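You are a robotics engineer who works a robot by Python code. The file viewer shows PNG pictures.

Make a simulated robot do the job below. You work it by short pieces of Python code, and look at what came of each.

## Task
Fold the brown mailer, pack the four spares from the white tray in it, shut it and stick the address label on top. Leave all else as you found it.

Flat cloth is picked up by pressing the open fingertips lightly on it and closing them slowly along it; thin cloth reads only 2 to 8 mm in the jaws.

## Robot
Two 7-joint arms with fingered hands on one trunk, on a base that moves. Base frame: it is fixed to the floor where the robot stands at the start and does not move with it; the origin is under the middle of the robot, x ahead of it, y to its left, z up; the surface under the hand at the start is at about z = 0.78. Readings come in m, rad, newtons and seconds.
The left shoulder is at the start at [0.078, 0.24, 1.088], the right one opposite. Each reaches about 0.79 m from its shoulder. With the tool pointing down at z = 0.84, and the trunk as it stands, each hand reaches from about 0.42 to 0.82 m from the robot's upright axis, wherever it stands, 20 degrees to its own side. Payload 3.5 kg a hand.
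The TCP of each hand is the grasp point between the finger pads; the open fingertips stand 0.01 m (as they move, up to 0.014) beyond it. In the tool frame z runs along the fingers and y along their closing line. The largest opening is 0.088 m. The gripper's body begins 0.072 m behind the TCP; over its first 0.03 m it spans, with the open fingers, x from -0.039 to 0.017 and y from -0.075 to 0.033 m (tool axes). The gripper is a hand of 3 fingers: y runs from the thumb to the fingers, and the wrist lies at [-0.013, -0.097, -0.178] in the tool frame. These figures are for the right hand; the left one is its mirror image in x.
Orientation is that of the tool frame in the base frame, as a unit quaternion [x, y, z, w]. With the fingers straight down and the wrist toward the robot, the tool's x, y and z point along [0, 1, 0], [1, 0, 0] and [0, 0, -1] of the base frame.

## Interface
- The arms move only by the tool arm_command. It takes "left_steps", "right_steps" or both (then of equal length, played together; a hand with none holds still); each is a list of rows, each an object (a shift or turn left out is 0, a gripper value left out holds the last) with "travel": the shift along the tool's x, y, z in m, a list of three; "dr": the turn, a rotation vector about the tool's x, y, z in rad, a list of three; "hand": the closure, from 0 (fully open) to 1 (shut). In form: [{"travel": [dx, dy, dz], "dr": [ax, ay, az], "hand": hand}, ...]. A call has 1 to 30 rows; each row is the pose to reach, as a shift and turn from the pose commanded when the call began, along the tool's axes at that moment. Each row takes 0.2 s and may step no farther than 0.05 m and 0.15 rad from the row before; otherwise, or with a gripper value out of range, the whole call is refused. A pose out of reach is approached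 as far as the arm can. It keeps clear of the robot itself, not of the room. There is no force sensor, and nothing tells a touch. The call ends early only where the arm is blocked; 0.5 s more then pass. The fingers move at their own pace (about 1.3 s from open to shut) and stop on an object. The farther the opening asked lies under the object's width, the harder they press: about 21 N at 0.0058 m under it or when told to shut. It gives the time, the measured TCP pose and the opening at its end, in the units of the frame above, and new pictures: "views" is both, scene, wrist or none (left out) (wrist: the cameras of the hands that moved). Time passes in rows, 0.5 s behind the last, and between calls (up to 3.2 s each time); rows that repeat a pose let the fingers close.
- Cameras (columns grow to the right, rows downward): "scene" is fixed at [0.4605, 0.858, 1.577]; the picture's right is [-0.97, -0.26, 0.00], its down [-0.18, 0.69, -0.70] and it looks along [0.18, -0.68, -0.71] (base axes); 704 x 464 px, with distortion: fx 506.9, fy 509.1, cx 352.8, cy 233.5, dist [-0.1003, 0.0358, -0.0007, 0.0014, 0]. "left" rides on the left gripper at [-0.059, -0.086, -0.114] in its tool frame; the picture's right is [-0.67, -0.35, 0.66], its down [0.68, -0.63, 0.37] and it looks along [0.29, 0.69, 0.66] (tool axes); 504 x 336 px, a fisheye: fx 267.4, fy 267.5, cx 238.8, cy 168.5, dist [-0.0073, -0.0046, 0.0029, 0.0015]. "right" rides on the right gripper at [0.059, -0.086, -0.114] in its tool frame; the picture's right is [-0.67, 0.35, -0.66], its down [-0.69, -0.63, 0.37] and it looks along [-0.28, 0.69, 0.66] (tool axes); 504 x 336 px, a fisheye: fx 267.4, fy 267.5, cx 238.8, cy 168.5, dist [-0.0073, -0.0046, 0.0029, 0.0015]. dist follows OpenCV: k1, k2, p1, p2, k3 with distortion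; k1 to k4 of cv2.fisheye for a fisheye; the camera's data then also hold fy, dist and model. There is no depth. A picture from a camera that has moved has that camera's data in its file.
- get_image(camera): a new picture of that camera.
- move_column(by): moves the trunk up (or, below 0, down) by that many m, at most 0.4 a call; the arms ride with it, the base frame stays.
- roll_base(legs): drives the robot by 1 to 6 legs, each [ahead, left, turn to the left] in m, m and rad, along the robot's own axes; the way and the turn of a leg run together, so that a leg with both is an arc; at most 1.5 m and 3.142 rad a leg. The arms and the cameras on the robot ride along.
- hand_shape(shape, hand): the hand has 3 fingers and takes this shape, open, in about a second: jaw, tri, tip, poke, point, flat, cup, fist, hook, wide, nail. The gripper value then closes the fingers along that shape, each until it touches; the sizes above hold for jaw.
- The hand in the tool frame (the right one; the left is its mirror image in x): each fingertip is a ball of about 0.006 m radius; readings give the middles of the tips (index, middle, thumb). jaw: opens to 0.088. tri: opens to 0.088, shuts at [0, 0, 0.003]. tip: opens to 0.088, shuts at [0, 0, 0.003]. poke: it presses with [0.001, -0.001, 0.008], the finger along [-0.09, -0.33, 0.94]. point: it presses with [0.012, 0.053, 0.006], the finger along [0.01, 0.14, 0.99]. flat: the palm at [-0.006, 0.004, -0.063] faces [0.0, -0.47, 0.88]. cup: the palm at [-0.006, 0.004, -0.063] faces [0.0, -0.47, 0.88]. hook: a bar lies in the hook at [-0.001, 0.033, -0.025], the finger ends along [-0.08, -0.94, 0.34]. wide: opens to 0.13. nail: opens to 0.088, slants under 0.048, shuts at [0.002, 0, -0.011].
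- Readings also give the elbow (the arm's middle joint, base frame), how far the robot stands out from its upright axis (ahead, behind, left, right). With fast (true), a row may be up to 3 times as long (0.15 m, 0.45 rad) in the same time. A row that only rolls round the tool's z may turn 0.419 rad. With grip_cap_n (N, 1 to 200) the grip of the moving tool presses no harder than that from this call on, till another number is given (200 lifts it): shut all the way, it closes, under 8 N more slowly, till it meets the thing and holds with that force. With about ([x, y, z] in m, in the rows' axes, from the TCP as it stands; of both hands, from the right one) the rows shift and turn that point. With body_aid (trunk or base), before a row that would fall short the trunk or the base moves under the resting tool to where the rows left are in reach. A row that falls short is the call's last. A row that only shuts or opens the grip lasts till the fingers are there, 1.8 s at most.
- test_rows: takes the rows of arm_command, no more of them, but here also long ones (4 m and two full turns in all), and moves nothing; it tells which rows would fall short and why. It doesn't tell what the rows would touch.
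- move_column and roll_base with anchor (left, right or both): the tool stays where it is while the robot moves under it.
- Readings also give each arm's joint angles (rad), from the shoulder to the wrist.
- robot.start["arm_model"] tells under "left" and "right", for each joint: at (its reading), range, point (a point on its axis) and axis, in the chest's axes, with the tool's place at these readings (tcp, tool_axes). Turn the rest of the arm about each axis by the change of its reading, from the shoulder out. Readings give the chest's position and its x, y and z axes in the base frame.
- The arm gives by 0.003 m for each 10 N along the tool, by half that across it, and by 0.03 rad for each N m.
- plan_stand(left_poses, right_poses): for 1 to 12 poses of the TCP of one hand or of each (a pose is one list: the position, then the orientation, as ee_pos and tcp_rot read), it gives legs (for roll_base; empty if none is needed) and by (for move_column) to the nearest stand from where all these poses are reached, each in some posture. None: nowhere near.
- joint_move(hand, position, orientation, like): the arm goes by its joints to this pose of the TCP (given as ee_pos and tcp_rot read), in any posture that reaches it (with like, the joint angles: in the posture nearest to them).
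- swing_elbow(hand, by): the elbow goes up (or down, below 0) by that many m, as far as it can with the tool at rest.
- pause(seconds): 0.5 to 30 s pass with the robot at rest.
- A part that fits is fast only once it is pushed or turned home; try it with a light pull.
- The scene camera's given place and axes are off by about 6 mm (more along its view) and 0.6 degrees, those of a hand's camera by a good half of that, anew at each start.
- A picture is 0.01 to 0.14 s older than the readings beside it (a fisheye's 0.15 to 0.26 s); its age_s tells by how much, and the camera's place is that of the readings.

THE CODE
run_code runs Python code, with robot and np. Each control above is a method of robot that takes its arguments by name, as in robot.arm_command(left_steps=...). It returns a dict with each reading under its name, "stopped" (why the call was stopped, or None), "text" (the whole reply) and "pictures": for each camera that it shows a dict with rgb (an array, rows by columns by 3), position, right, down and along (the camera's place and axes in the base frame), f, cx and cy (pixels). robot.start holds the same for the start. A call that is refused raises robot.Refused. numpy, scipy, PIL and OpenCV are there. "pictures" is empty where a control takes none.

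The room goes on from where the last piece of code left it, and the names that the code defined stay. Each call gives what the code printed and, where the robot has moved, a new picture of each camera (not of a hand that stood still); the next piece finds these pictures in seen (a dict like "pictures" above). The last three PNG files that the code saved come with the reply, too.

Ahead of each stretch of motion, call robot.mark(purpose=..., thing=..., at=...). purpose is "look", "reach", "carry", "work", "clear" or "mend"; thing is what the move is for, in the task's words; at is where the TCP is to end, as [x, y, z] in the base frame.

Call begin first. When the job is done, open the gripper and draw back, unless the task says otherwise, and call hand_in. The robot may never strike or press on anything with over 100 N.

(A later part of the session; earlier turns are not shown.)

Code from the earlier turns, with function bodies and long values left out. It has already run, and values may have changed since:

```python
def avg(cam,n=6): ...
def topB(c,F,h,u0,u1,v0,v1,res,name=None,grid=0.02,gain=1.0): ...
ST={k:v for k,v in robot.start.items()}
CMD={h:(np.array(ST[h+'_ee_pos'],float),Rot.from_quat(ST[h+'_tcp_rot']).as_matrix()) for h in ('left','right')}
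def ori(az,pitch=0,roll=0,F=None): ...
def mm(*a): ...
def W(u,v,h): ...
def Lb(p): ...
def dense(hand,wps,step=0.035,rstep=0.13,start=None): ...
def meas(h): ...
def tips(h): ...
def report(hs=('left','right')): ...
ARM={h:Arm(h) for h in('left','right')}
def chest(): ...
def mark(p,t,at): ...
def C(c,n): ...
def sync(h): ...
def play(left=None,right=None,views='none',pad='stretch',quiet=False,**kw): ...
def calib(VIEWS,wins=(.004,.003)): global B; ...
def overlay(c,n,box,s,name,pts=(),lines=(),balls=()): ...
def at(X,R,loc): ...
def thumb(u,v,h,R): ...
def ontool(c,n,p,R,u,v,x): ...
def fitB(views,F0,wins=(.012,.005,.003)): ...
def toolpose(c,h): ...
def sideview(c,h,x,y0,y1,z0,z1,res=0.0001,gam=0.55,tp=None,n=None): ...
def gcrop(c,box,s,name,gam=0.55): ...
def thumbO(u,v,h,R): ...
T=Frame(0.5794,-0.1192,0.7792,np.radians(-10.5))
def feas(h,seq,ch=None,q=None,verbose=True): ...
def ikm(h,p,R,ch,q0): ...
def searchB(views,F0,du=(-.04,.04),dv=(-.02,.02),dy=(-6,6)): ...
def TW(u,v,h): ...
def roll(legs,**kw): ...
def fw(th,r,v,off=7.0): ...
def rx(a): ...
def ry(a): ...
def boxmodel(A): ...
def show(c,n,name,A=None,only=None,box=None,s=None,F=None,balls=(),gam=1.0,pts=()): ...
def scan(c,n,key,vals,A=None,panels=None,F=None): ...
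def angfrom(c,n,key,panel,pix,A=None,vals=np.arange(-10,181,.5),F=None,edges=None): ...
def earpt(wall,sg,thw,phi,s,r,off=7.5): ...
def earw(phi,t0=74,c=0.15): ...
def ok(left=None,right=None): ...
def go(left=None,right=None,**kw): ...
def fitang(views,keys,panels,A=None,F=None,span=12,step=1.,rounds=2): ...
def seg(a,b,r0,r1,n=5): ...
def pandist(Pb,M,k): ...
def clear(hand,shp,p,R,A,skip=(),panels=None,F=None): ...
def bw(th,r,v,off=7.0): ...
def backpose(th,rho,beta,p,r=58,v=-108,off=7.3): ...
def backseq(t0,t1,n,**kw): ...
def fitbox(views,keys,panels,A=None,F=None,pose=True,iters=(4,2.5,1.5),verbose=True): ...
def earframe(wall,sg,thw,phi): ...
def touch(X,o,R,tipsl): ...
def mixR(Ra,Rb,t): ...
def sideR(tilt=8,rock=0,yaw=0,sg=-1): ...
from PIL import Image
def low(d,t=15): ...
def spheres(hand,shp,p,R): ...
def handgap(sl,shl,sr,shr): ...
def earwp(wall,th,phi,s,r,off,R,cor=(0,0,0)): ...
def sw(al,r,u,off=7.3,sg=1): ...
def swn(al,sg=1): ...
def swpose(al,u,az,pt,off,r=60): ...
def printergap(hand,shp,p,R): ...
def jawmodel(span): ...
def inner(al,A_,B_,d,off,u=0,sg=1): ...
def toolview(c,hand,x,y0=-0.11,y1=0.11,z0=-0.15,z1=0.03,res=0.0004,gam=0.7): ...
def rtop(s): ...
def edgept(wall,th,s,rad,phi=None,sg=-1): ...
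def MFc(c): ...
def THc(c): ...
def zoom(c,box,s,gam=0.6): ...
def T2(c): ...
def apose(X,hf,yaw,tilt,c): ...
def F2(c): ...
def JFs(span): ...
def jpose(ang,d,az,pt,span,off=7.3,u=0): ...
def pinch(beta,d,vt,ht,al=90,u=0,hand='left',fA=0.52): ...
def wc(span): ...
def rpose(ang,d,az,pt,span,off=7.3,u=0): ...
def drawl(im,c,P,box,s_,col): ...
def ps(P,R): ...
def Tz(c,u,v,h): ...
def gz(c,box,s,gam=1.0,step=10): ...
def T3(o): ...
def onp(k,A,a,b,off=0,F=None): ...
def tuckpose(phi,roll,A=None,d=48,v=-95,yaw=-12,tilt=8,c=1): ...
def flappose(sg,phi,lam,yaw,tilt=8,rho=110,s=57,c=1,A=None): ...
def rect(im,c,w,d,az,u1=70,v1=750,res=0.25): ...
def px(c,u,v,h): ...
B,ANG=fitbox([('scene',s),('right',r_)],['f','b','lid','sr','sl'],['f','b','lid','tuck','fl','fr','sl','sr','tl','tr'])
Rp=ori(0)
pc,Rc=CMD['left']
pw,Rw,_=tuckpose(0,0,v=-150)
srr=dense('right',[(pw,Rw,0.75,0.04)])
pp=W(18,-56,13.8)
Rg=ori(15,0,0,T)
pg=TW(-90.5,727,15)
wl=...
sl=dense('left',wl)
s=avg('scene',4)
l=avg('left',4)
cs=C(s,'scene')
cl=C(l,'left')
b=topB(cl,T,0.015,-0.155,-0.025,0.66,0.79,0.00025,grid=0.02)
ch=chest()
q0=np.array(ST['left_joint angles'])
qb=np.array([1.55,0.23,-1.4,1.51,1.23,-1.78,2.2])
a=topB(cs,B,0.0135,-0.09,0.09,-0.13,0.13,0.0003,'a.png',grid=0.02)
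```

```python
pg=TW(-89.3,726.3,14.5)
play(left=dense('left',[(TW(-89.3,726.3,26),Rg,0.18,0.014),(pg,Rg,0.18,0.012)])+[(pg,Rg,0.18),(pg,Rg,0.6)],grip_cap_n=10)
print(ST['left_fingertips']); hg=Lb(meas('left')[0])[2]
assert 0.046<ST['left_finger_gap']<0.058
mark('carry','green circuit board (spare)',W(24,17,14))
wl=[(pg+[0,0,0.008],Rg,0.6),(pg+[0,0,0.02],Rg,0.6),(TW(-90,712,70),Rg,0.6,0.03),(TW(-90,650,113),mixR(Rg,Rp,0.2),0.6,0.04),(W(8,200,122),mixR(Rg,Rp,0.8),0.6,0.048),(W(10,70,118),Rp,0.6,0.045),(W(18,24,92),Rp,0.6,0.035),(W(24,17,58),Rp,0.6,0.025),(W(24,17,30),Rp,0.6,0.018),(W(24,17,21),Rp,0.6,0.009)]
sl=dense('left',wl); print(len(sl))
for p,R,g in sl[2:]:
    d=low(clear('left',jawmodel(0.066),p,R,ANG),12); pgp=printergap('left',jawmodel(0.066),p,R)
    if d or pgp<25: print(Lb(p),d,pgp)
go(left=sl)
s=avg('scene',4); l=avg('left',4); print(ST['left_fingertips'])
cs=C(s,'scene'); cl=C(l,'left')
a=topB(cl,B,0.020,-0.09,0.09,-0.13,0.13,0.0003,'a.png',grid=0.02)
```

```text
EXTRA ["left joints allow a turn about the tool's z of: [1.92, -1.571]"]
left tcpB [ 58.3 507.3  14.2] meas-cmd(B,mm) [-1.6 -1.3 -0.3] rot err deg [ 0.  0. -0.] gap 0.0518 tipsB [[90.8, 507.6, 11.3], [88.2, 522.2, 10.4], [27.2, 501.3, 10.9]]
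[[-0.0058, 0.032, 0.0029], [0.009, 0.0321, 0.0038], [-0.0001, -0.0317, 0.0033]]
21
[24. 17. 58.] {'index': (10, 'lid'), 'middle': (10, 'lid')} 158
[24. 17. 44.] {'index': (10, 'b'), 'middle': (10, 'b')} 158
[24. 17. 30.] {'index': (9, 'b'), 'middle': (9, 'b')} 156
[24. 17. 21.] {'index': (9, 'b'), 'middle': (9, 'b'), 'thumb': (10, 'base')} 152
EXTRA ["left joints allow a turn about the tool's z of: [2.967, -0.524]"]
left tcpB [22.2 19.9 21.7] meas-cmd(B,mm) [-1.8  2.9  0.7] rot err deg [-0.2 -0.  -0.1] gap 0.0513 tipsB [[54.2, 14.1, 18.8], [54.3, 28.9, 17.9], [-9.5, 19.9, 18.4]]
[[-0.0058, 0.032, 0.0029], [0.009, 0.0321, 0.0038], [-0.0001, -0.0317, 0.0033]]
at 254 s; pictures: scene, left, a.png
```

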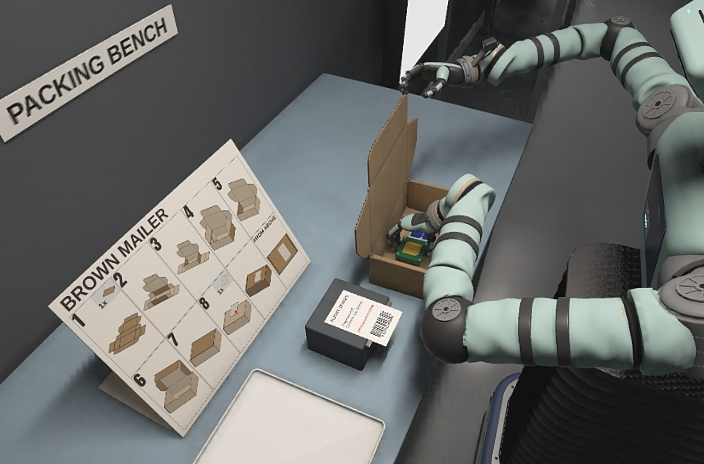

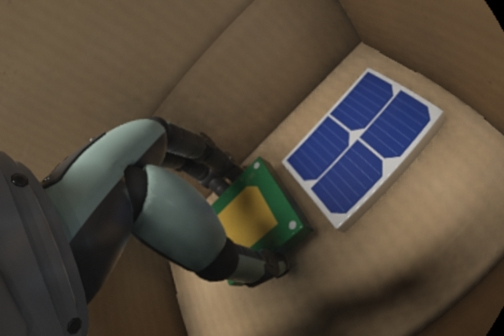

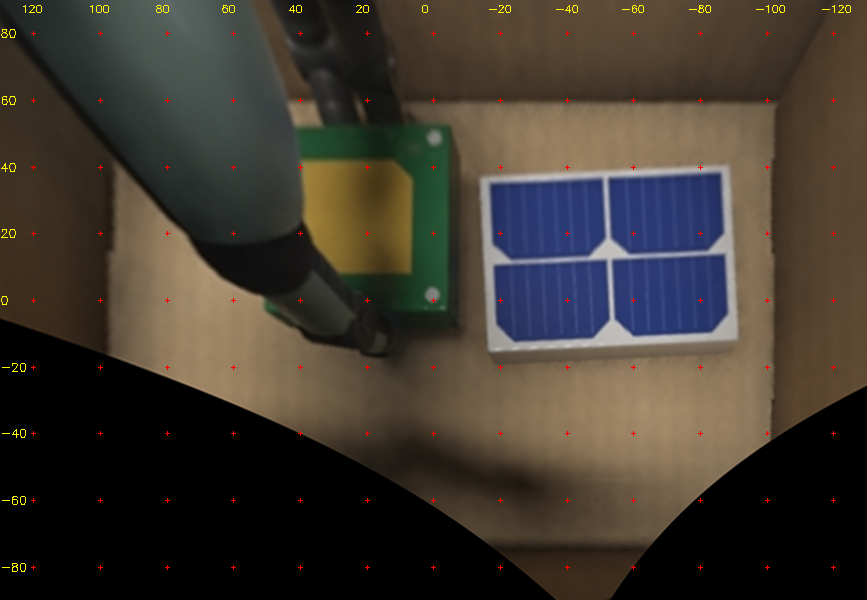

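```python
pp=W(25,13.5,12.4)
play(left=[(W(25,14,16),Rp,0.6),(pp,Rp,0.6),(pp,Rp,0.6),(pp,Rp,0.28)])
Rg=ori(7,0,0,T); pg=TW(-46,823.5,15)
mark('reach','red box (spare)',pg)
wl=[(W(24,14,28),Rp,0.28),(W(14,18,85),Rp,0.28,0.03),(W(4,55,116),Rp,0.25,0.04),(W(4,200,122),mixR(Rp,Rg,0.3),0.1,0.048),(TW(-55,720,112),mixR(Rp,Rg,0.9),0.0,0.048),(TW(-47,812,75),Rg,0.0,0.04),(TW(-46,823.5,52),Rg,0.0,0.025)]
sl=dense('left',wl); print(len(sl)); feas('left',sl)
for p,R,g in sl:
    d=low(clear('left',jawmodel((100-87*g)/1000),p,R,ANG),10); pgp=printergap('left',jawmodel(0.09),p,R)
    if d or pgp<25: print(Lb(p),d,pgp)
go(left=sl)
s=avg('scene',4); l=avg('left',4); print(ST['left_fingertips'])
cs=C(s,'scene'); cl=C(l,'left')
b=topB(cl,T,0.015,-0.21,0.02,0.75,0.89,0.00025,grid=0.02)
rect(b,(-46,823.5),70,46,7,20,890); rect(b,(-159.5,817.5),33,49,-8,20,890)
Image.fromarray(b).save('a.png')
```

```text
EXTRA ["left joints allow a turn about the tool's z of: [2.793, -0.698]"]
left tcpB [23.8 15.4 13.5] meas-cmd(B,mm) [-1.2  1.9  1.1] rot err deg [-0.2 -0.1 -0.1] gap 0.0654 tipsB [[61.8, 11.3, 11.1], [62.7, 24.4, 10.1], [-14.9, 15.5, 11.2]]
21
  err 0.0 mm margin (np.float64(0.28), np.int64(4)) q [ 0.91  1.34 -0.76  1.09  1.79 -0.91  0.17] elbow [0.31 0.69 1.05]
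[24. 14. 28.] {'index': (6, 'b'), 'middle': (6, 'b')} 158
EXTRA ["left joints allow a turn about the tool's z of: [0.698, -1.92]"]
left tcpB [111.9 603.1  53.5] meas-cmd(B,mm) [1.7 0.7 1.5] rot err deg [ 0.2 -0.3  0.1] gap 0.0815 tipsB [[160.6, 600.7, 51.4], [159.9, 614.4, 50.0], [62.2, 600.4, 52.0]]
[[-0.0049, 0.0485, 0.0024], [0.0088, 0.0485, 0.0038], [-0.0002, -0.0497, 0.0012]]
at 265 s; pictures: scene, left, a.png
```

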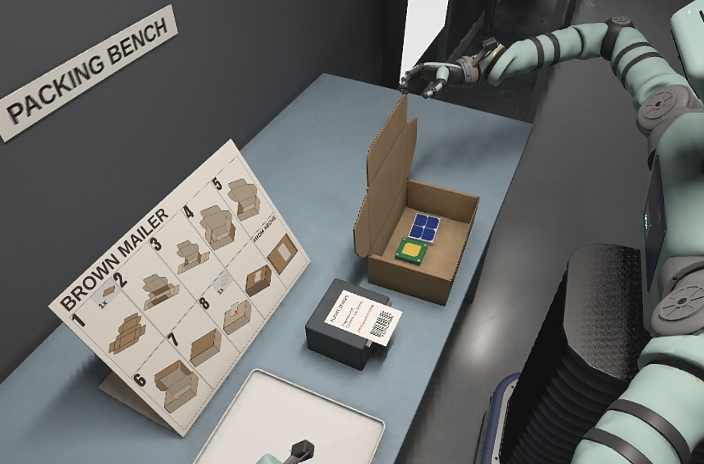

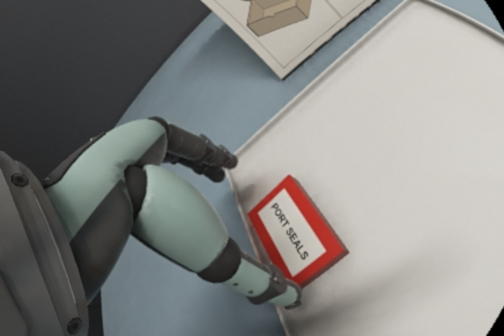

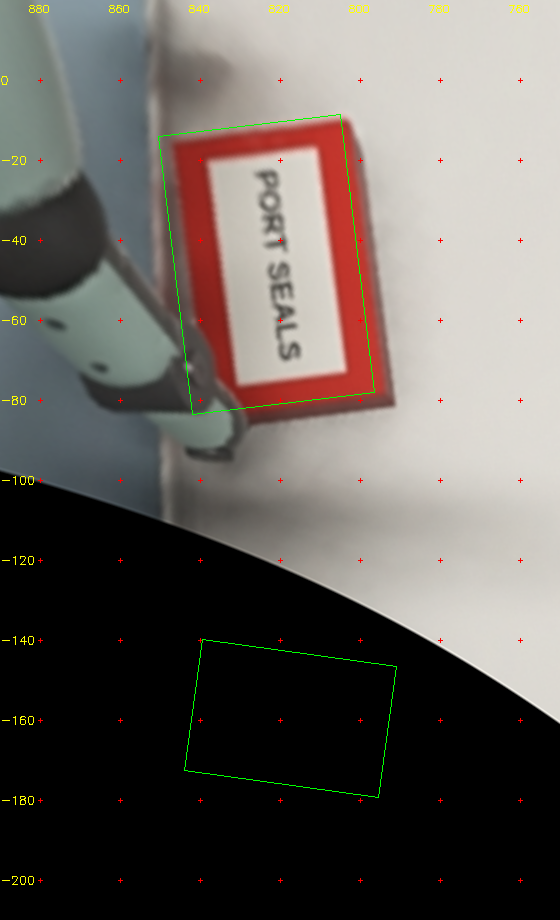

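```python
pg=TW(-47.5,820.5,14)
play(left=dense('left',[(TW(-47.5,820.5,26),Rg,0.0,0.014),(pg,Rg,0.0,0.012)])+[(pg,Rg,0.0),(pg,Rg,0.42)],grip_cap_n=10)
print(ST['left_fingertips']); hg=Lb(meas('left')[0])[2]
assert 0.06<ST['left_finger_gap']<0.075
mark('carry','red box (spare)',W(8,71,14))
g=0.42
wl=[(pg+[0,0,0.008],Rg,g),(pg+[0,0,0.02],Rg,g),(TW(-52,805,68),Rg,g,0.03),(TW(-62,735,110),mixR(Rg,Rp,0.2),g,0.04),(W(10,210,122),mixR(Rg,Rp,0.85),g,0.048),(W(6,100,120),Rp,g,0.045),(W(8,72,100),Rp,g,0.03),(W(8,69,60),Rp,g,0.025),(W(8,69,31),Rp,g,0.016),(W(8,69,23),Rp,g,0.009)]
sl=dense('left',wl); print(len(sl))
for p,R,g in sl[2:]:
    d=low(clear('left',jawmodel(0.08),p,R,ANG),12); pgp=printergap('left',jawmodel(0.08),p,R)
    if d or pgp<25: print(Lb(p),d,pgp)
go(left=sl)
s=avg('scene',4); l=avg('left',4); print(ST['left_fingertips'])
cs=C(s,'scene'); cl=C(l,'left')
a=topB(cl,B,0.020,-0.09,0.09,-0.13,0.13,0.0003,'a.png',grid=0.02)
```

```text
EXTRA ["left joints allow a turn about the tool's z of: [0.524, -1.92]"]
left tcpB [108.6 600.2  15.6] meas-cmd(B,mm) [0.1 0.7 1.6] rot err deg [ 0.2 -0.1 -0.1] gap 0.0694 tipsB [[149.2, 596.6, 11.4], [149.7, 611.3, 12.5], [70.8, 598.6, 11.7]]
[[-0.0056, 0.0404, 0.0042], [0.0091, 0.0416, 0.0032], [0.0002, -0.0378, 0.0039]]
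24
EXTRA ["left joints allow a turn about the tool's z of: [5.411, -0.524]"]
left tcpB [ 7.3 66.6 23.9] meas-cmd(B,mm) [-0.7 -2.4  0.9] rot err deg [-0.   0.2 -0.1] gap 0.0694 tipsB [[48.8, 61.6, 19.7], [48.9, 75.6, 20.6], [-29.7, 67.0, 20.5]]
[[-0.0049, 0.0415, 0.0041], [0.0091, 0.0416, 0.0032], [0.0003, -0.037, 0.0035]]
at 275 s; pictures: scene, left, a.png
```

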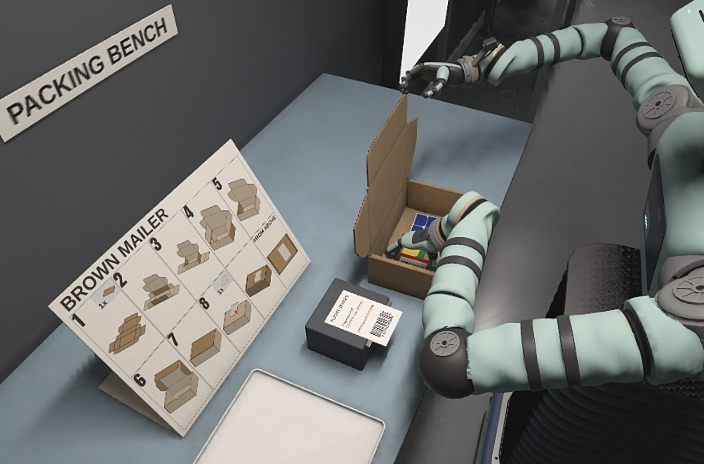

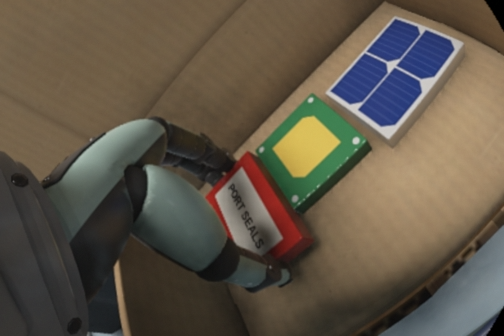

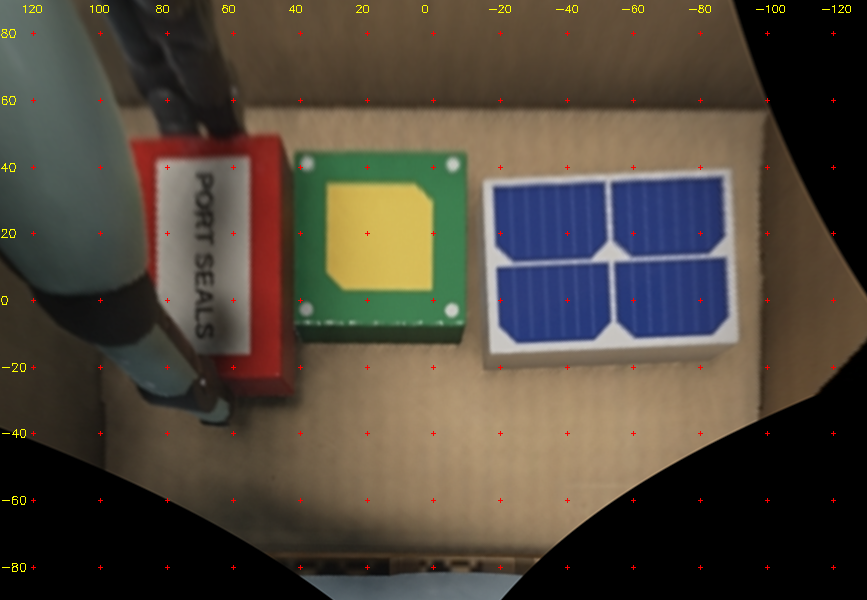

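```python
pp=W(8,74,13.4)
play(left=[(W(8,74,20),Rp,g),(pp,Rp,g),(pp,Rp,g),(pp,Rp,0.05)])
Rg=ori(-8,0,0,T); pg=TW(-159.5,816,15)
mark('reach','yellow block (spare)',pg)
wl=[(W(8,74,28),Rp,0.05),(W(6,76,90),Rp,0.05,0.03),(W(0,100,120),Rp,0.1,0.04),(W(-5,220,124),mixR(Rp,Rg,0.3),0.25,0.048),(TW(-150,715,112),mixR(Rp,Rg,0.9),0.42,0.048),(TW(-158,806,75),Rg,0.45,0.04),(TW(-159.5,816,50),Rg,0.45,0.025)]
sl=dense('left',wl); print(len(sl)); feas('left',sl)
for p,R,g in sl:
    d=low(clear('left',jawmodel((100-87*g)/1000),p,R,ANG),10); pgp=printergap('left',jawmodel(0.09),p,R)
    if d or pgp<25: print(Lb(p),d,pgp)
go(left=sl)
s=avg('scene',4); l=avg('left',4); print(ST['left_fingertips'])
cs=C(s,'scene'); cl=C(l,'left')
b=topB(cl,T,0.015,-0.23,-0.09,0.75,0.89,0.0002,grid=0.02)
rect(b,(-159.5,817.5),33,49,-8,-90,890,0.2)
Image.fromarray(b).save('a.png')
```

```text
EXTRA ["left joints allow a turn about the tool's z of: [5.411, -0.524]"]
left tcpB [ 8.9 72.9 14.6] meas-cmd(B,mm) [ 0.9 -1.1  1.2] rot err deg [ 0.1  0.2 -0.3] gap 0.0839 tipsB [[56.8, 68.0, 11.8], [56.7, 81.7, 11.6], [-40.1, 72.4, 13.2]]
19
  err 0.0 mm margin (np.float64(0.23), np.int64(4)) q [ 0.45  1.69 -0.64  1.46  2.25 -0.67 -0.35] elbow [0.22 0.73 1.11]
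EXTRA ["left joints allow a turn about the tool's z of: [1.396, -0.175]"]
left tcpB [ -3.3 605.   52. ] meas-cmd(B,mm) [0.2 1.8 2. ] rot err deg [-0.  -0.2  0.3] gap 0.0484 tipsB [[25.1, 593.4, 49.8], [29.0, 608.0, 49.1], [-33.9, 611.8, 49.6]]
[[-0.0055, 0.0302, 0.0023], [0.0096, 0.031, 0.003], [0.0003, -0.0313, 0.0023]]
at 282 s; pictures: scene, left, a.png
```

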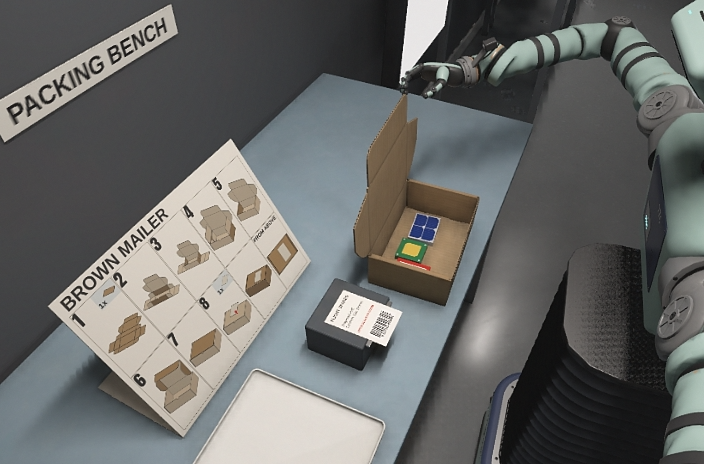

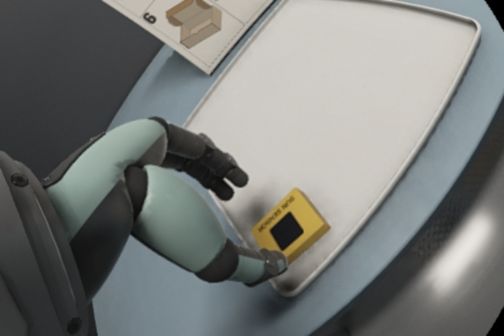

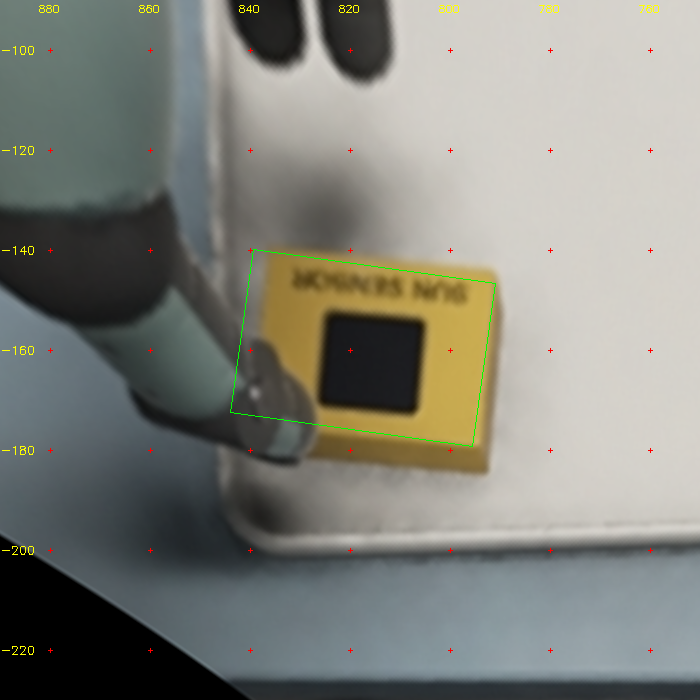

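```python
Rg=ori(-6,0,0,T); pg=TW(-154.4,813.5,13.5); g=0.45
play(left=dense('left',[(TW(-154.4,813.5,34),Rg,g,0.016),(TW(-154.4,813.5,22),Rg,g,0.012),(pg,Rg,g,0.009)]))
print((T.l(tips('left'))*1000).round(1))
assert Lb(meas('left')[0])[2]<17.5
g=0.8
play(left=[(pg+T.R@mm(-1,0,0),Rg,g)],grip_cap_n=10)
print(ST['left_fingertips']); hg=Lb(meas('left')[0])[2]
assert 0.028<ST['left_finger_gap']<0.039
Rp=ori(-90); mark('carry','yellow block (spare)',W(-32,0,14))
wl=[(pg+[0,0,0.008],Rg,g),(pg+[0,0,0.02],Rg,g),(TW(-152,798,68),Rg,g,0.03),(TW(-150,730,108),mixR(Rg,Rp,0.1),g,0.04),(W(-28,200,120),mixR(Rg,Rp,0.7),g,0.048),(W(-30,60,116),mixR(Rg,Rp,0.95),g,0.045),(W(-31,8,92),Rp,g,0.035),(W(-31,0,58),Rp,g,0.025),(W(-31,0,32),Rp,g,0.016),(W(-31,0,26),Rp,g,0.009)]
sl=dense('left',wl); print(len(sl)); feas('left',sl); print(ok(left=sl))
for p,R,g_ in sl[2:]:
    d=low(clear('left',jawmodel(0.05),p,R,ANG),14); pgp=printergap('left',jawmodel(0.05),p,R)
    if d or pgp<25: print(Lb(p),d,pgp)
print(handgap(sl,jawmodel(0.05),[(*CMD['right'],0.75)]*len(sl),jawmodel(0.045)))
```

```text
EXTRA ["left joints allow a turn about the tool's z of: [1.222, 0.0]"]
left tcpB [ -1.5 600.8  15. ] meas-cmd(B,mm) [-2.8  0.5  1.5] rot err deg [-0.1 -0.1  0.1] gap 0.0484 tipsB [[27.3, 590.1, 12.8], [30.7, 604.8, 12.0], [-32.2, 606.6, 12.6]]
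[[-127.8  805.2   12.8]
 [-125.4  820.1   12. ]
 [-188.3  817.3   12.6]]
EXTRA ["left joints allow a turn about the tool's z of: [1.222, 0.0]"]
left tcpB [ -1.6 600.8  16.9] meas-cmd(B,mm) [-1.9  0.4  3.4] rot err deg [-0.2 -0.2 -0.1] gap 0.0284 tipsB [[18.0, 591.7, 13.1], [20.6, 605.4, 13.0], [-24.8, 605.6, 14.1]]
[[-0.0054, 0.0209, 0.0039], [0.0085, 0.021, 0.0039], [0.0006, -0.0237, 0.0027]]
24
  err 0.0 mm margin (np.float64(0.42), np.int64(4)) q [ 1.18  0.5  -0.99  1.66  1.68 -1.31 -0.02] elbow [0.41 0.48 0.95]
True
[703, 701, 691, 681, 654, 627, 599, 552, 506, 460, 416, 374, 333, 303, 273, 245, 219, 207, 194, 195, 197, 202, 208, 211]
at 284 s; pictures: scene, left
```

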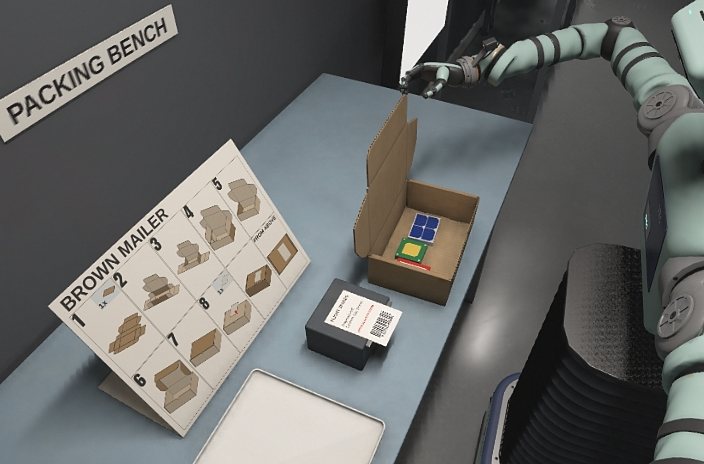

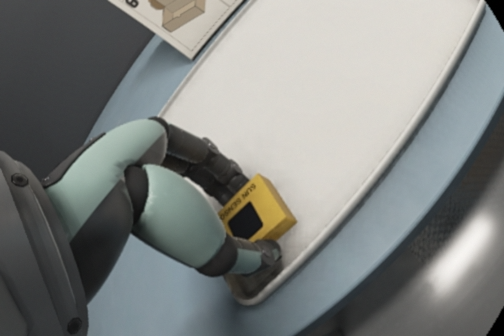

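```python
l2=avg('left',4)
Image.fromarray(np.hstack([gz(l,(200,160,350,310),4.5,0.8),gz(l2,(180,150,330,300),4.5,0.8)])).save('a.png')
cl2=C(l2,'left')
# block corners seen in both pictures
print(T.l(cl['position'])*1000,T.l(cl2['position'])*1000)
```

```text
[-251.7907  771.4353  163.5452] [-247.0645  764.5175  127.9436]
at 284 s; pictures: a.png
```

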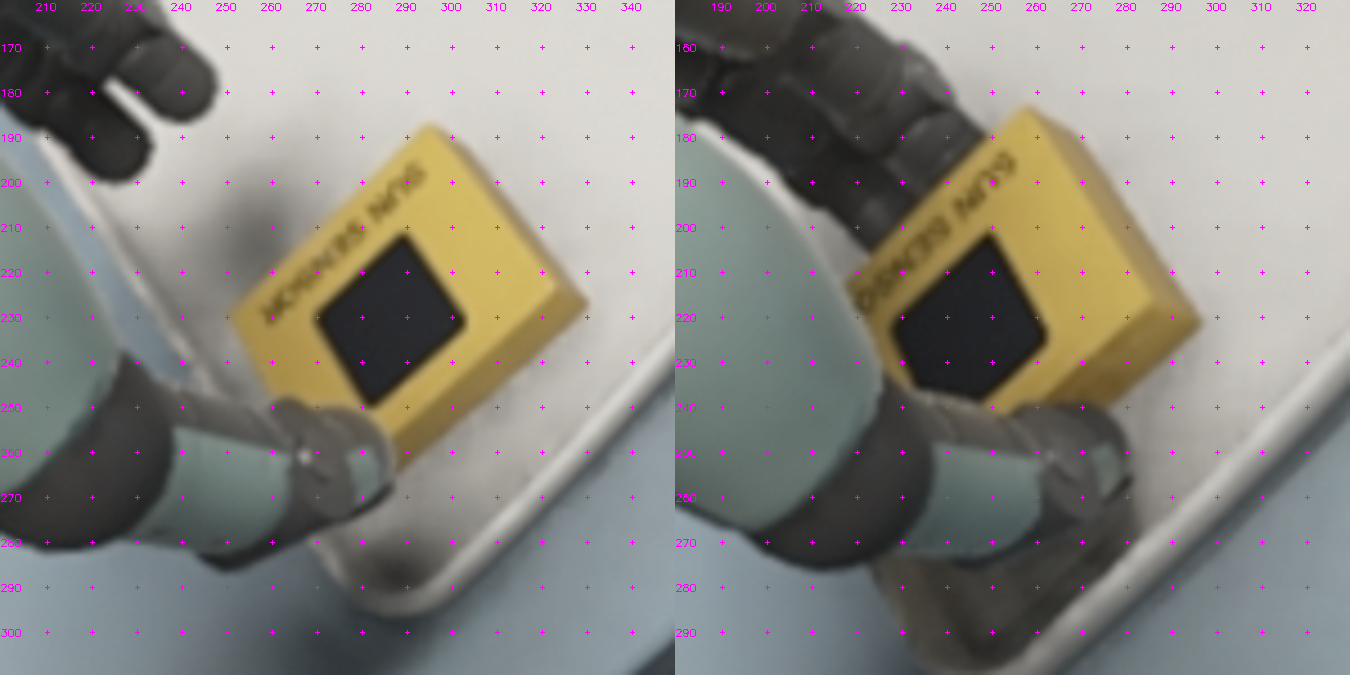

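```python
pb=Tz(cl2,296.5,221,3); print(pb,[(h,Tz(cl2,286,216,h).round(1)) for h in(13,15,17,19)])
g=0.8
wl=[(pg+[0,0,0.008],Rg,g),(pg+[0,0,0.02],Rg,g),(TW(-152,798,68),Rg,g,0.03),(TW(-150,730,108),mixR(Rg,Rp,0.1),g,0.04),(W(-28,200,120),mixR(Rg,Rp,0.7),g,0.048),(W(-30,66,116),mixR(Rg,Rp,0.95),g,0.045),(W(-32,14,92),Rp,g,0.035),(W(-32,8,58),Rp,g,0.025),(W(-32,8,34),Rp,g,0.016),(W(-32,8,29),Rp,g,0.009)]
sl=dense('left',wl)
go(left=sl)
s=avg('scene',4); l=avg('left',4); print(ST['left_fingertips'])
cs=C(s,'scene'); cl=C(l,'left')
a=topB(cl,B,0.0135,-0.09,0.09,-0.13,0.13,0.0003,'a.png',grid=0.02)
```

```text
[-173.8595  795.5032    3.    ] [(13, array([-173. ,  795.7,   13. ])), (15, array([-174.3,  795.2,   15. ])), (17, array([-175.6,  794.6,   17. ])), (19, array([-176.9,  794.1,   19. ]))]
EXTRA ["left joints allow a turn about the tool's z of: [4.014, -1.92]"]
left tcpB [-31.3  10.3  29.6] meas-cmd(B,mm) [0.7 2.3 0.6] rot err deg [-0.   0.1  0.1] gap 0.0317 tipsB [[-36.2, -10.4, 26.6], [-22.4, -11.2, 27.4], [-31.7, 33.4, 27.9]]
[[-0.005, 0.0207, 0.003], [0.0088, 0.0215, 0.0022], [-0.0003, -0.0231, 0.0017]]
at 290 s; pictures: scene, left, a.png
```

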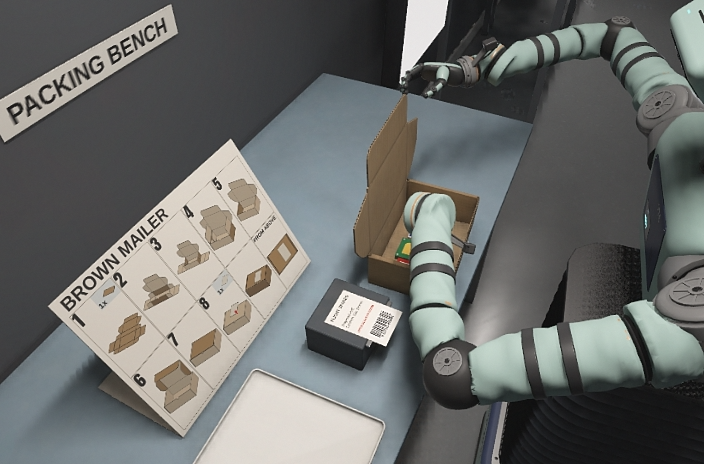

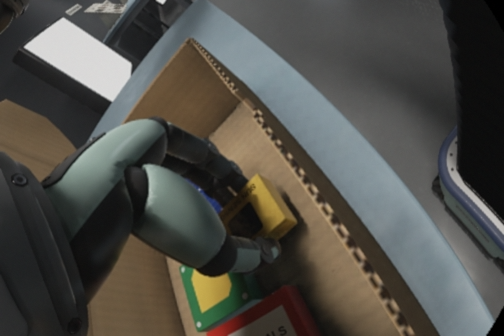

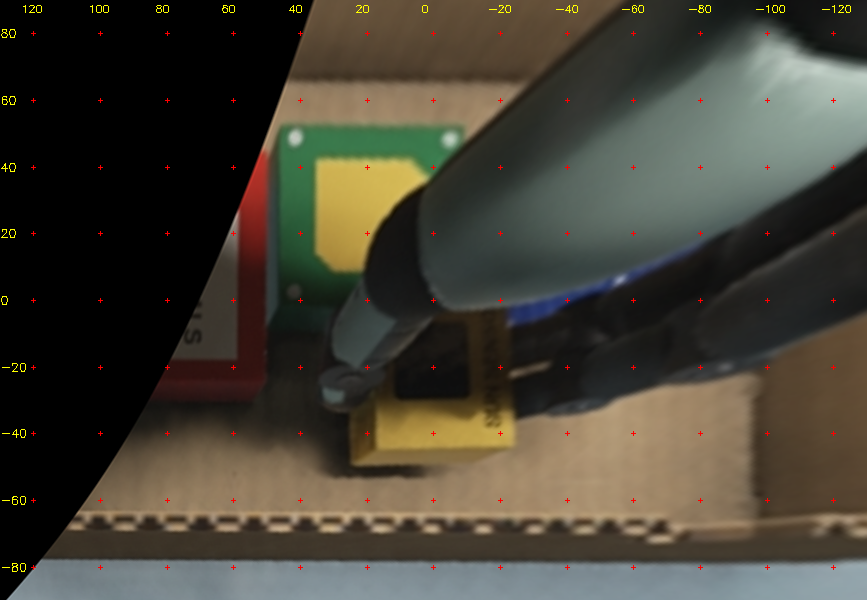

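```python
pp=W(-32,7,14.6)
play(left=[(W(-32,7,21),Rp,g),(pp,Rp,g),(pp,Rp,g),(pp,Rp,0.52)])
s=avg('scene',4); l=avg('left',4); r_=avg('right',4); print(ST['left_fingertips'])
Image.fromarray(zoom(l,(130,130,380,336),4,0.6)).save('a.png')
print(ST['left_joint angles'],ST['right_joint angles'])
print(robot.start['arm_model']['left'])
```

```text
EXTRA ["left joints allow a turn about the tool's z of: [4.014, -1.92]"]
left tcpB [-31.2   9.5  16. ] meas-cmd(B,mm) [0.8 2.5 1.4] rot err deg [-0.   0.1  0.1] gap 0.041 tipsB [[-36.5, -16.5, 13.0], [-21.7, -17.7, 13.0], [-30.0, 36.7, 13.5]]
[[-0.0054, 0.026, 0.003], [0.0094, 0.0272, 0.003], [0.0013, -0.0272, 0.0025]]
[1.199, 0.55, -1.052, 1.691, 1.679, -1.232, -0.033] [0.892, 1.573, -0.737, 2.007, 1.175, 0.005, 1.885]
{'at': [0.34174, 1.78338, 0.27629, 2.28376, 1.95285, -1.55125, 1.34879], 'range': [[-1.15192, 2.96706], [-0.40143, 2.56563], [-2.56563, 2.56563], [0.03491, 2.51327], [-2.86234, 2.86234], [-2.86234, 2.86234], [-3.00197, 3.00197]], 'point': [[0.0363, 0.1722, 0.0008], [0.043, 0.2393, 0.002], [0.0455, 0.3274, 0.0215], [0.075, 0.5289, 0.0834], [0.1456, 0.4787, 0.1247], [0.2616, 0.3328, 0.1798], [0.3032, 0.3329, 0.1438]], 'axis': [[0.0011, -0.9551, -0.2962], [0.9412, -0.0991, 0.3231], [-0.0284, -0.9758, -0.2167], [0.5807, 0.1603, -0.7982], [-0.5969, 0.7506, -0.2835], [-0.9309, -0.1914, -0.3112], [-0.7559, -0.001, 0.6547]], 'slides': [False, False, False, False, False, False, False], 'tcp': [0.3937, 0.3203, 0.0262], 'tool_axes': [[-0.0009, 1.0, 0.0005], [0.9778, 0.0008, 0.2097], [0.2097, 0.0007, -0.9778]]}
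at 291 s; pictures: scene, left, a.png
```

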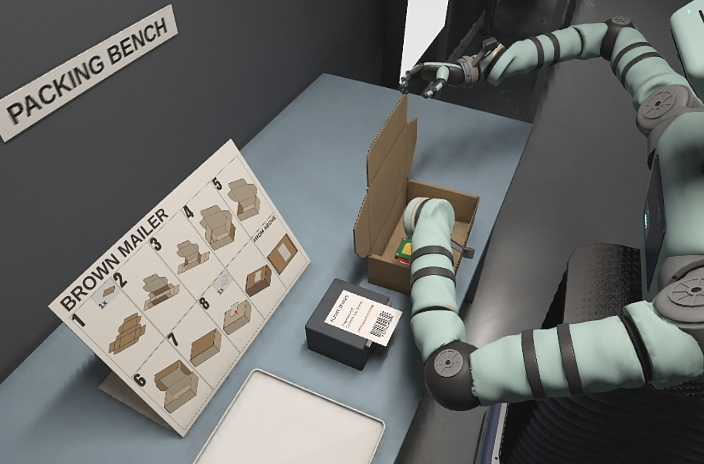

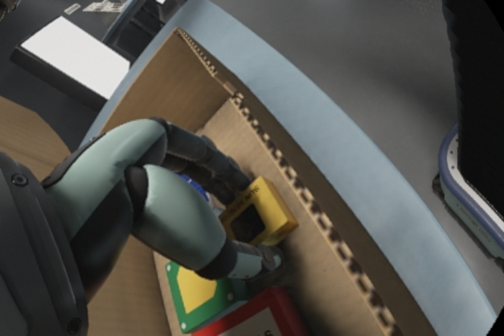

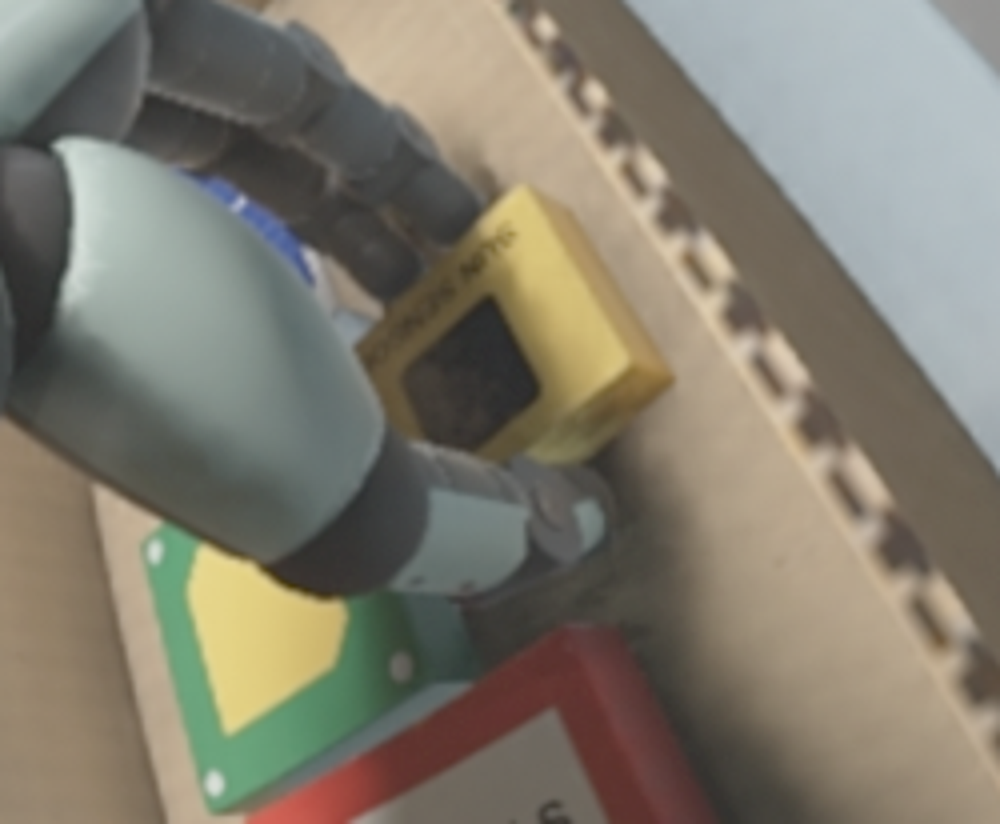

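```python
B,ANG=fitbox([('scene',s),('right',r_),('left',l)],['f','b','lid'],['f','b','lid','tuck','fl','fr','sl','sr','tl','tr'])
print((T.l(B.o)*1000).round(1))
def chroll(d,dz=0,dl=0):
    c=chest(); hd=ST['robot x, y, heading'][2]
    return (c[0]+np.array([np.cos(hd)*d-np.sin(hd)*dl,np.sin(hd)*d+np.cos(hd)*dl,dz]),c[1])
print(chest(),ST['robot x, y, heading'],[ (k,ST[k]) for k in ST if 'stands' in k or 'trunk' in k])
```

```text
fitbox shift [ 2.5 -0.4] yaw -6.92 {'f': 88.4, 'b': 87.7, 'lid': -1.1} 0.112
[-109.6  214.5    0. ]
(array([0.069 , 0.2087, 1.0949]), array([[ 0.9743,  0.0855,  0.2082],
       [-0.0834,  0.9963, -0.019 ],
       [-0.2091,  0.0012,  0.9779]])) [0.0356, 0.2116, -0.088] [('trunk travel left (down, up)', [-0.174, 0.281]), ('stands out', [0.614, 0.25, 0.375, 0.592])]
at 291 s; pictures: none, as the robot has not moved
```

```python
def seqL1(A):
    s=[tuckpose(0,5,A,v=-150,c=.75),tuckpose(0,5,A,c=.75)]
    for ph,ro in zip(np.linspace(0,125,14)[1:],np.interp(np.linspace(0,125,14)[1:],[0,45,90,125],[5,45,80,105])): s.append(tuckpose(ph,ro,A))
    s.append(tuckpose(125,105,A,v=-150,c=.75)); return s
def seqL2(sg,A,y0=20,y1=62,tilt=8):
    p,R,_=flappose(sg,0,A['lid'],y0,tilt,A=A); s=[(p-R[:,2]*0.045,R,.7),(p,R,.7)]
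    for ph in np.linspace(0,92,11)[1:]: s.append(flappose(sg,ph,A['lid']+(8-A['lid'])*ph/92,y0+(y1-y0)*ph/92,tilt,A=A))
    for lam in np.linspace(8,45,6)[1:]: s.append(flappose(sg,92,lam,y1,tilt,A=A))
    p,R,_=s[-1]; s.append((p-R[:,2]*0.045,R,.8)); return s
def chain(h,seq,ch,q,start):
    full=dense(h,[(p,R,g) for p,R,g in seq],start=start)
    a=ARM[h]; worst=(9,0); emax=0; zs=[]
    for p,R,g in full:
        q,e,P=a.ik(p,R,q,ch,center=0.15,it=25,mg=0.0); m=np.minimum(q-a.rng[:,0],a.rng[:,1]-q); emax=max(emax,e); zs.append(P[3])
        if m.min()<worst[0]: worst=(round(float(m.min()),2),int(m.argmin()+1))
    zs=np.array(zs); return q,'err %.1f worst %s q %s elbow low %s'%(emax*1000,worst,q.round(1),(T.l(zs[zs[:,2].argmin()])*1000).round())
A1=dict(ANG,tuck=75)
for d in(0,-0.05,-0.09,-0.13):
    ch=chroll(d); print('roll',d)
    q,t=chain('right',seqL1(ANG),ch,np.array(ST['right_joint angles']),CMD['right']); print(' L1',t)
    e=seqL1(ANG)[-1]
    q,t=chain('right',[(W(50,-215,200),mixR(e[1],seqL2(-1,A1)[0][1],0.6),.7)]+seqL2(-1,A1),ch,q,e[:2]); print(' L2r',t)
    qr=q; er=seqL2(-1,A1)[-1]
    q,t=chain('left',[(W(-32,20,130),ori(-90),.5),(W(0,200,180),mixR(ori(-90),seqL2(1,A1)[0][1],.7),.6)]+seqL2(1,A1),ch,np.array(ST['left_joint angles']),CMD['left']); print(' L2l',t)
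    q,t=chain('right',[(W(-110,-100,200),mixR(er[1],ori(0,25),.5),.3),(W(-50,0,200),ori(0,30),.2),(W(-50,0,130),ori(0,22),.4),(W(-70,0,90),ori(0,0),.1)],ch,qr,er[:2]); print(' L3r',t)
```

```text
roll 0
 L1 err 0.0 worst (0.45, 4) q [ 0.6  1.  -0.5  1.4 -0.2  1.5  0.4] elbow low [-320. -190.  141.]
 L2r err 18.6 worst (0.0, 4) q [-0.4 -0.1 -0.4  2.5 -0.5 -0.7  2.1] elbow low [-490.   -3.    5.]
 L2l err 0.0 worst (0.14, 4) q [-0.2 -0.1 -0.7  2.4 -0.9 -0.9  2.4] elbow low [-503.  447.   10.]
 L3r err 226.0 worst (0.0, 4) q [ 0.4 -0.3 -0.4  2.3  0.4 -2.5  1.2] elbow low [-499.   57.   12.]
roll -0.05
 L1 err 0.0 worst (0.65, 4) q [ 0.8  0.9 -0.6  1.1 -0.2  1.6  0.4] elbow low [-330. -165.  156.]
 L2r err 0.0 worst (0.07, 4) q [-0.1 -0.1 -0.3  2.4 -0.4 -0.8  2.1] elbow low [-557.   15.    7.]
 L2l err 0.0 worst (0.24, 2) q [-0.  -0.1 -0.6  2.3 -0.8 -1.   2.4] elbow low [-583.  407.   13.]
 L3r err 120.4 worst (0.0, 4) q [ 0.6 -0.2 -0.3  2.1  0.5 -2.5  1.2] elbow low [-551.  -13.    5.]
roll -0.09
 L1 err 0.0 worst (0.81, 4) q [ 1.   0.8 -0.7  0.8 -0.3  1.8  0.3] elbow low [-347. -153.  173.]
 L2r err 0.0 worst (0.18, 4) q [ 0.  -0.1 -0.2  2.3 -0.4 -0.9  2.1] elbow low [-589.   16.    7.]
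 L2l err 0.0 worst (0.24, 2) q [ 0.1 -0.1 -0.5  2.2 -0.7 -1.   2.4] elbow low [-640.  408.   11.]
 L3r err 53.2 worst (0.0, 4) q [ 0.7 -0.1 -0.3  2.   0.6 -2.4  1.3] elbow low [-591.  -28.    6.]
roll -0.13
 L1 err 3.0 worst (0.16, 4) q [ 1.3  0.6 -0.9  0.2 -0.4  2.2  0.2] elbow low [-353. -113.  195.]
 L2r err 0.0 worst (0.29, 4) q [ 0.1 -0.1 -0.2  2.2 -0.3 -0.9  2.1] elbow low [-626.    4.    6.]
 L2l err 0.0 worst (0.24, 2) q [ 0.2 -0.1 -0.4  2.1 -0.6 -1.   2.4] elbow low [-641.  406.   13.]
 L3r err 0.0 worst (0.02, 4) q [ 0.8  0.  -0.3  1.8  0.8 -2.3  1.4] elbow low [-617.   -9.    6.]
at 291 s; pictures: none, as the robot has not moved
```

```python
print('L1')
for ph,ro in ((0,5),(45,45),(90,80),(110,94),(125,105)):
    p,R,_=tuckpose(ph,ro,ANG); print(ph,Lb(p),low(clear('right',jawmodel(0.014),p,R,dict(ANG,tuck=ph),panels=['lid','fr','b','sr','tr']),25), 'open',low(clear('right',jawmodel(0.04),p,R,dict(ANG,tuck=ph),panels=['lid','fr','b','sr','tr']),15))
for tilt,y1 in((8,62),(18,62),(8,70),(0,70)):
    print('L2 tilt',tilt,'yaw',y1)
    for ph,lam in((0,0),(45,4),(92,8),(92,25),(92,45),(92,50)):
        yaw=20+(y1-20)*ph/92; A=dict(ANG,tuck=75,lid=lam,fl=ph,fr=ph)
        p,R,_=flappose(-1,ph,lam,yaw,tilt,A=A); pl,Rl,_=flappose(1,ph,lam,yaw,tilt,A=A)
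        print('  ',ph,lam,Lb(p),low(clear('right',jawmodel(0.016),p,R,A,panels=['lid','tuck','b','sr','tr','f']),22),'gap',handgap([(pl,Rl,1)],jawmodel(0.016),[(p,R,1)],jawmodel(0.016)),'printer',printergap('left',jawmodel(0.016),pl,Rl))
```

```text
L1
0 [ 93.3 -97.9 280.9] {} open {}
45 [ 58.3 -97.8 268.7] {} open {}
90 [ 42.2 -97.8 235.4] {} open {}
110 [ 44.1 -97.8 218.8] {} open {}
125 [ 49.3 -97.8 207.3] {} open {}
L2 tilt 8 yaw 62
   0 0 [  85.5 -171.5  189. ] {} gap [319] printer 79
   45 4 [  36.7 -154.3  187.8] {} gap [281] printer 101
   92 8 [  11.9 -111.1  182.8] {} gap [114] printer 108
   92 25 [ -15.5 -111.1  158.5] {} gap [114] printer 95
   92 45 [ -36.9 -111.1  121.2] {'thumb': (19, 'tuck')} gap [114] printer 77
   92 50 [ -40.1 -111.1  110.9] {'middle': (16, 'tr'), 'thumb': (15, 'tuck')} gap [114] printer 74
L2 tilt 18 yaw 62
   0 0 [  85.6 -171.4  189.5] {} gap [319] printer 101
   45 4 [  36.7 -154.2  188.3] {} gap [281] printer 104
   92 8 [  12.  -111.1  183.3] {} gap [99] printer 114
   92 25 [ -15.4 -111.1  159. ] {} gap [99] printer 100
   92 45 [ -36.8 -111.1  121.7] {'thumb': (12, 'tuck')} gap [99] printer 81
   92 50 [ -40.  -111.1  111.4] {'middle': (16, 'tr'), 'thumb': (8, 'tuck')} gap [99] printer 77
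L2 tilt 8 yaw 70
   0 0 [  85.5 -171.5  189. ] {} gap [319] printer 79
   45 4 [  36.5 -154.1  187.8] {} gap [280] printer 101
   92 8 [  11.7 -110.7  182.8] {} gap [56] printer 110
   92 25 [ -15.6 -110.7  158.5] {} gap [56] printer 99
   92 45 [ -37.1 -110.7  121.2] {'thumb': (17, 'tuck')} gap [56] printer 82
   92 50 [ -40.3 -110.7  110.9] {'middle': (16, 'tr'), 'thumb': (13, 'tuck')} gap [56] printer 79
L2 tilt 0 yaw 70
   0 0 [  85.5 -171.5  188.6] {} gap [319] printer 60
   45 4 [  36.5 -154.1  187.4] {} gap [280] printer 88
   92 8 [  11.7 -110.7  182.4] {} gap [56] printer 106
   92 25 [ -15.7 -110.7  158.1] {} gap [56] printer 94
   92 45 [ -37.1 -110.7  120.8] {} gap [56] printer 80
   92 50 [ -40.3 -110.7  110.5] {'middle': (16, 'tr'), 'thumb': (19, 'tuck')} gap [56] printer 77
at 291 s; pictures: none, as the robot has not moved
```

```python
A1=dict(ANG,tuck=75)
pl,Rl,_=seqL2(1,A1,y1=66)[0]; Rp=ori(-90)
wl=[(W(-32,7,34),Rp,0.52,0.02),(W(-32,12,105),Rp,0.52,0.036),(W(-28,70,145),mixR(Rp,Rl,0.2),0.55,0.045),(W(15,205,188),mixR(Rp,Rl,0.8),0.62,0.045),(pl,Rl,0.65,0.03)]
sl=dense('left',wl); print(len(sl)); feas('left',sl)
for p,R,g in sl:
    d=low(clear('left',jawmodel((100-87*g)/1000),p,R,ANG),18); pgp=printergap('left',jawmodel(0.05),p,R)
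    if d or pgp<25: print(Lb(p),d,pgp)
pt,Rt,_=tuckpose(0,5,ANG)
srr=dense('right',[(tuckpose(0,5,ANG,v=-130)[0]+B.R@mm(1.5,0,0),Rt,0.75,0.012),(pt+B.R@mm(1.5,0,0),Rt,0.78,0.012)])
srr=[(*CMD['right'],0.75)]*(len(sl)-len(srr))+srr
print(min(handgap(sl,jawmodel(0.05),srr,jawmodel(0.045))))
mark('reach','mailer lid: tuck and flaps',pt)
go(left=sl,right=srr,grip_cap_n=20)
s=avg('scene',4); l=avg('left',4); r_=avg('right',4)
B,ANG=fitbox([('scene',s),('right',r_),('left',l)],['f','b','lid'],['f','b','lid','tuck','fl','fr','sl','sr','tl','tr'])
print((T.l(B.o)*1000).round(1)); report()
show(l,'left','l.png',gam=0.7,only=['f','b','lid','tuck','fl','fr','sl','sr','tl','tr'])
show(r_,'right','r.png',gam=0.7,only=['lid','tuck','fl','fr'],balls=tips('right'))
show(s,'scene','s.png',box=(330,60,520,320),gam=0.8,only=['f','b','lid','tuck','fl','fr','sl','sr','tl','tr'],balls=list(tips('right'))+list(tips('left')))
```

```text
22
  err 0.0 mm margin (np.float64(0.43), np.int64(4)) q [ 0.45  0.6  -0.06  2.05  1.11 -0.8   1.55] elbow [0.25 0.59 0.85]
190
EXTRA ["left joints allow a turn about the tool's z of: [6.283, -2.094]", "right joints allow a turn about the tool's z of: [1.92, -6.283]"]
left tcpB [ 71.4 213.5 197.8] meas-cmd(B,mm) [-1.   0.1  2.7] rot err deg [-0.1 -0.  -0.1] gap 0.0312 tipsB [[92.9, 217.9, 202.5], [93.1, 219.5, 188.0], [51.7, 203.0, 197.6]]
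right tcpB [ 93.  -99.7 282.3] meas-cmd(B,mm) [-1.8 -1.8  1.4] rot err deg [-0.  -0.2 -0.2] gap 0.0289 tipsB [[112.5, -100.5, 288.8], [114.0, -102.5, 275.2], [73.3, -92.5, 280.3]]
fitbox shift [0.8 0.2] yaw -6.67 {'f': 86.0, 'b': 87.5, 'lid': -0.2} 0.116
[-108.8  214.7    0. ]
left tcpB [ 71.5 213.  197.8] meas-cmd(B,mm) [-1.   0.1  2.7] rot err deg [-0.1 -0.  -0.1] gap 0.0312 tipsB [[93.0, 217.3, 202.5], [93.3, 218.9, 188.0], [51.8, 202.6, 197.6]]
right tcpB [  91.8 -100.3  282.3] meas-cmd(B,mm) [-1.8 -1.8  1.4] rot err deg [-0.  -0.2 -0.2] gap 0.0289 tipsB [[111.3, -101.2, 288.8], [112.8, -103.2, 275.2], [72.2, -93.0, 280.3]]
at 297 s; pictures: scene, right, left, l.png, r.png, s.png
```

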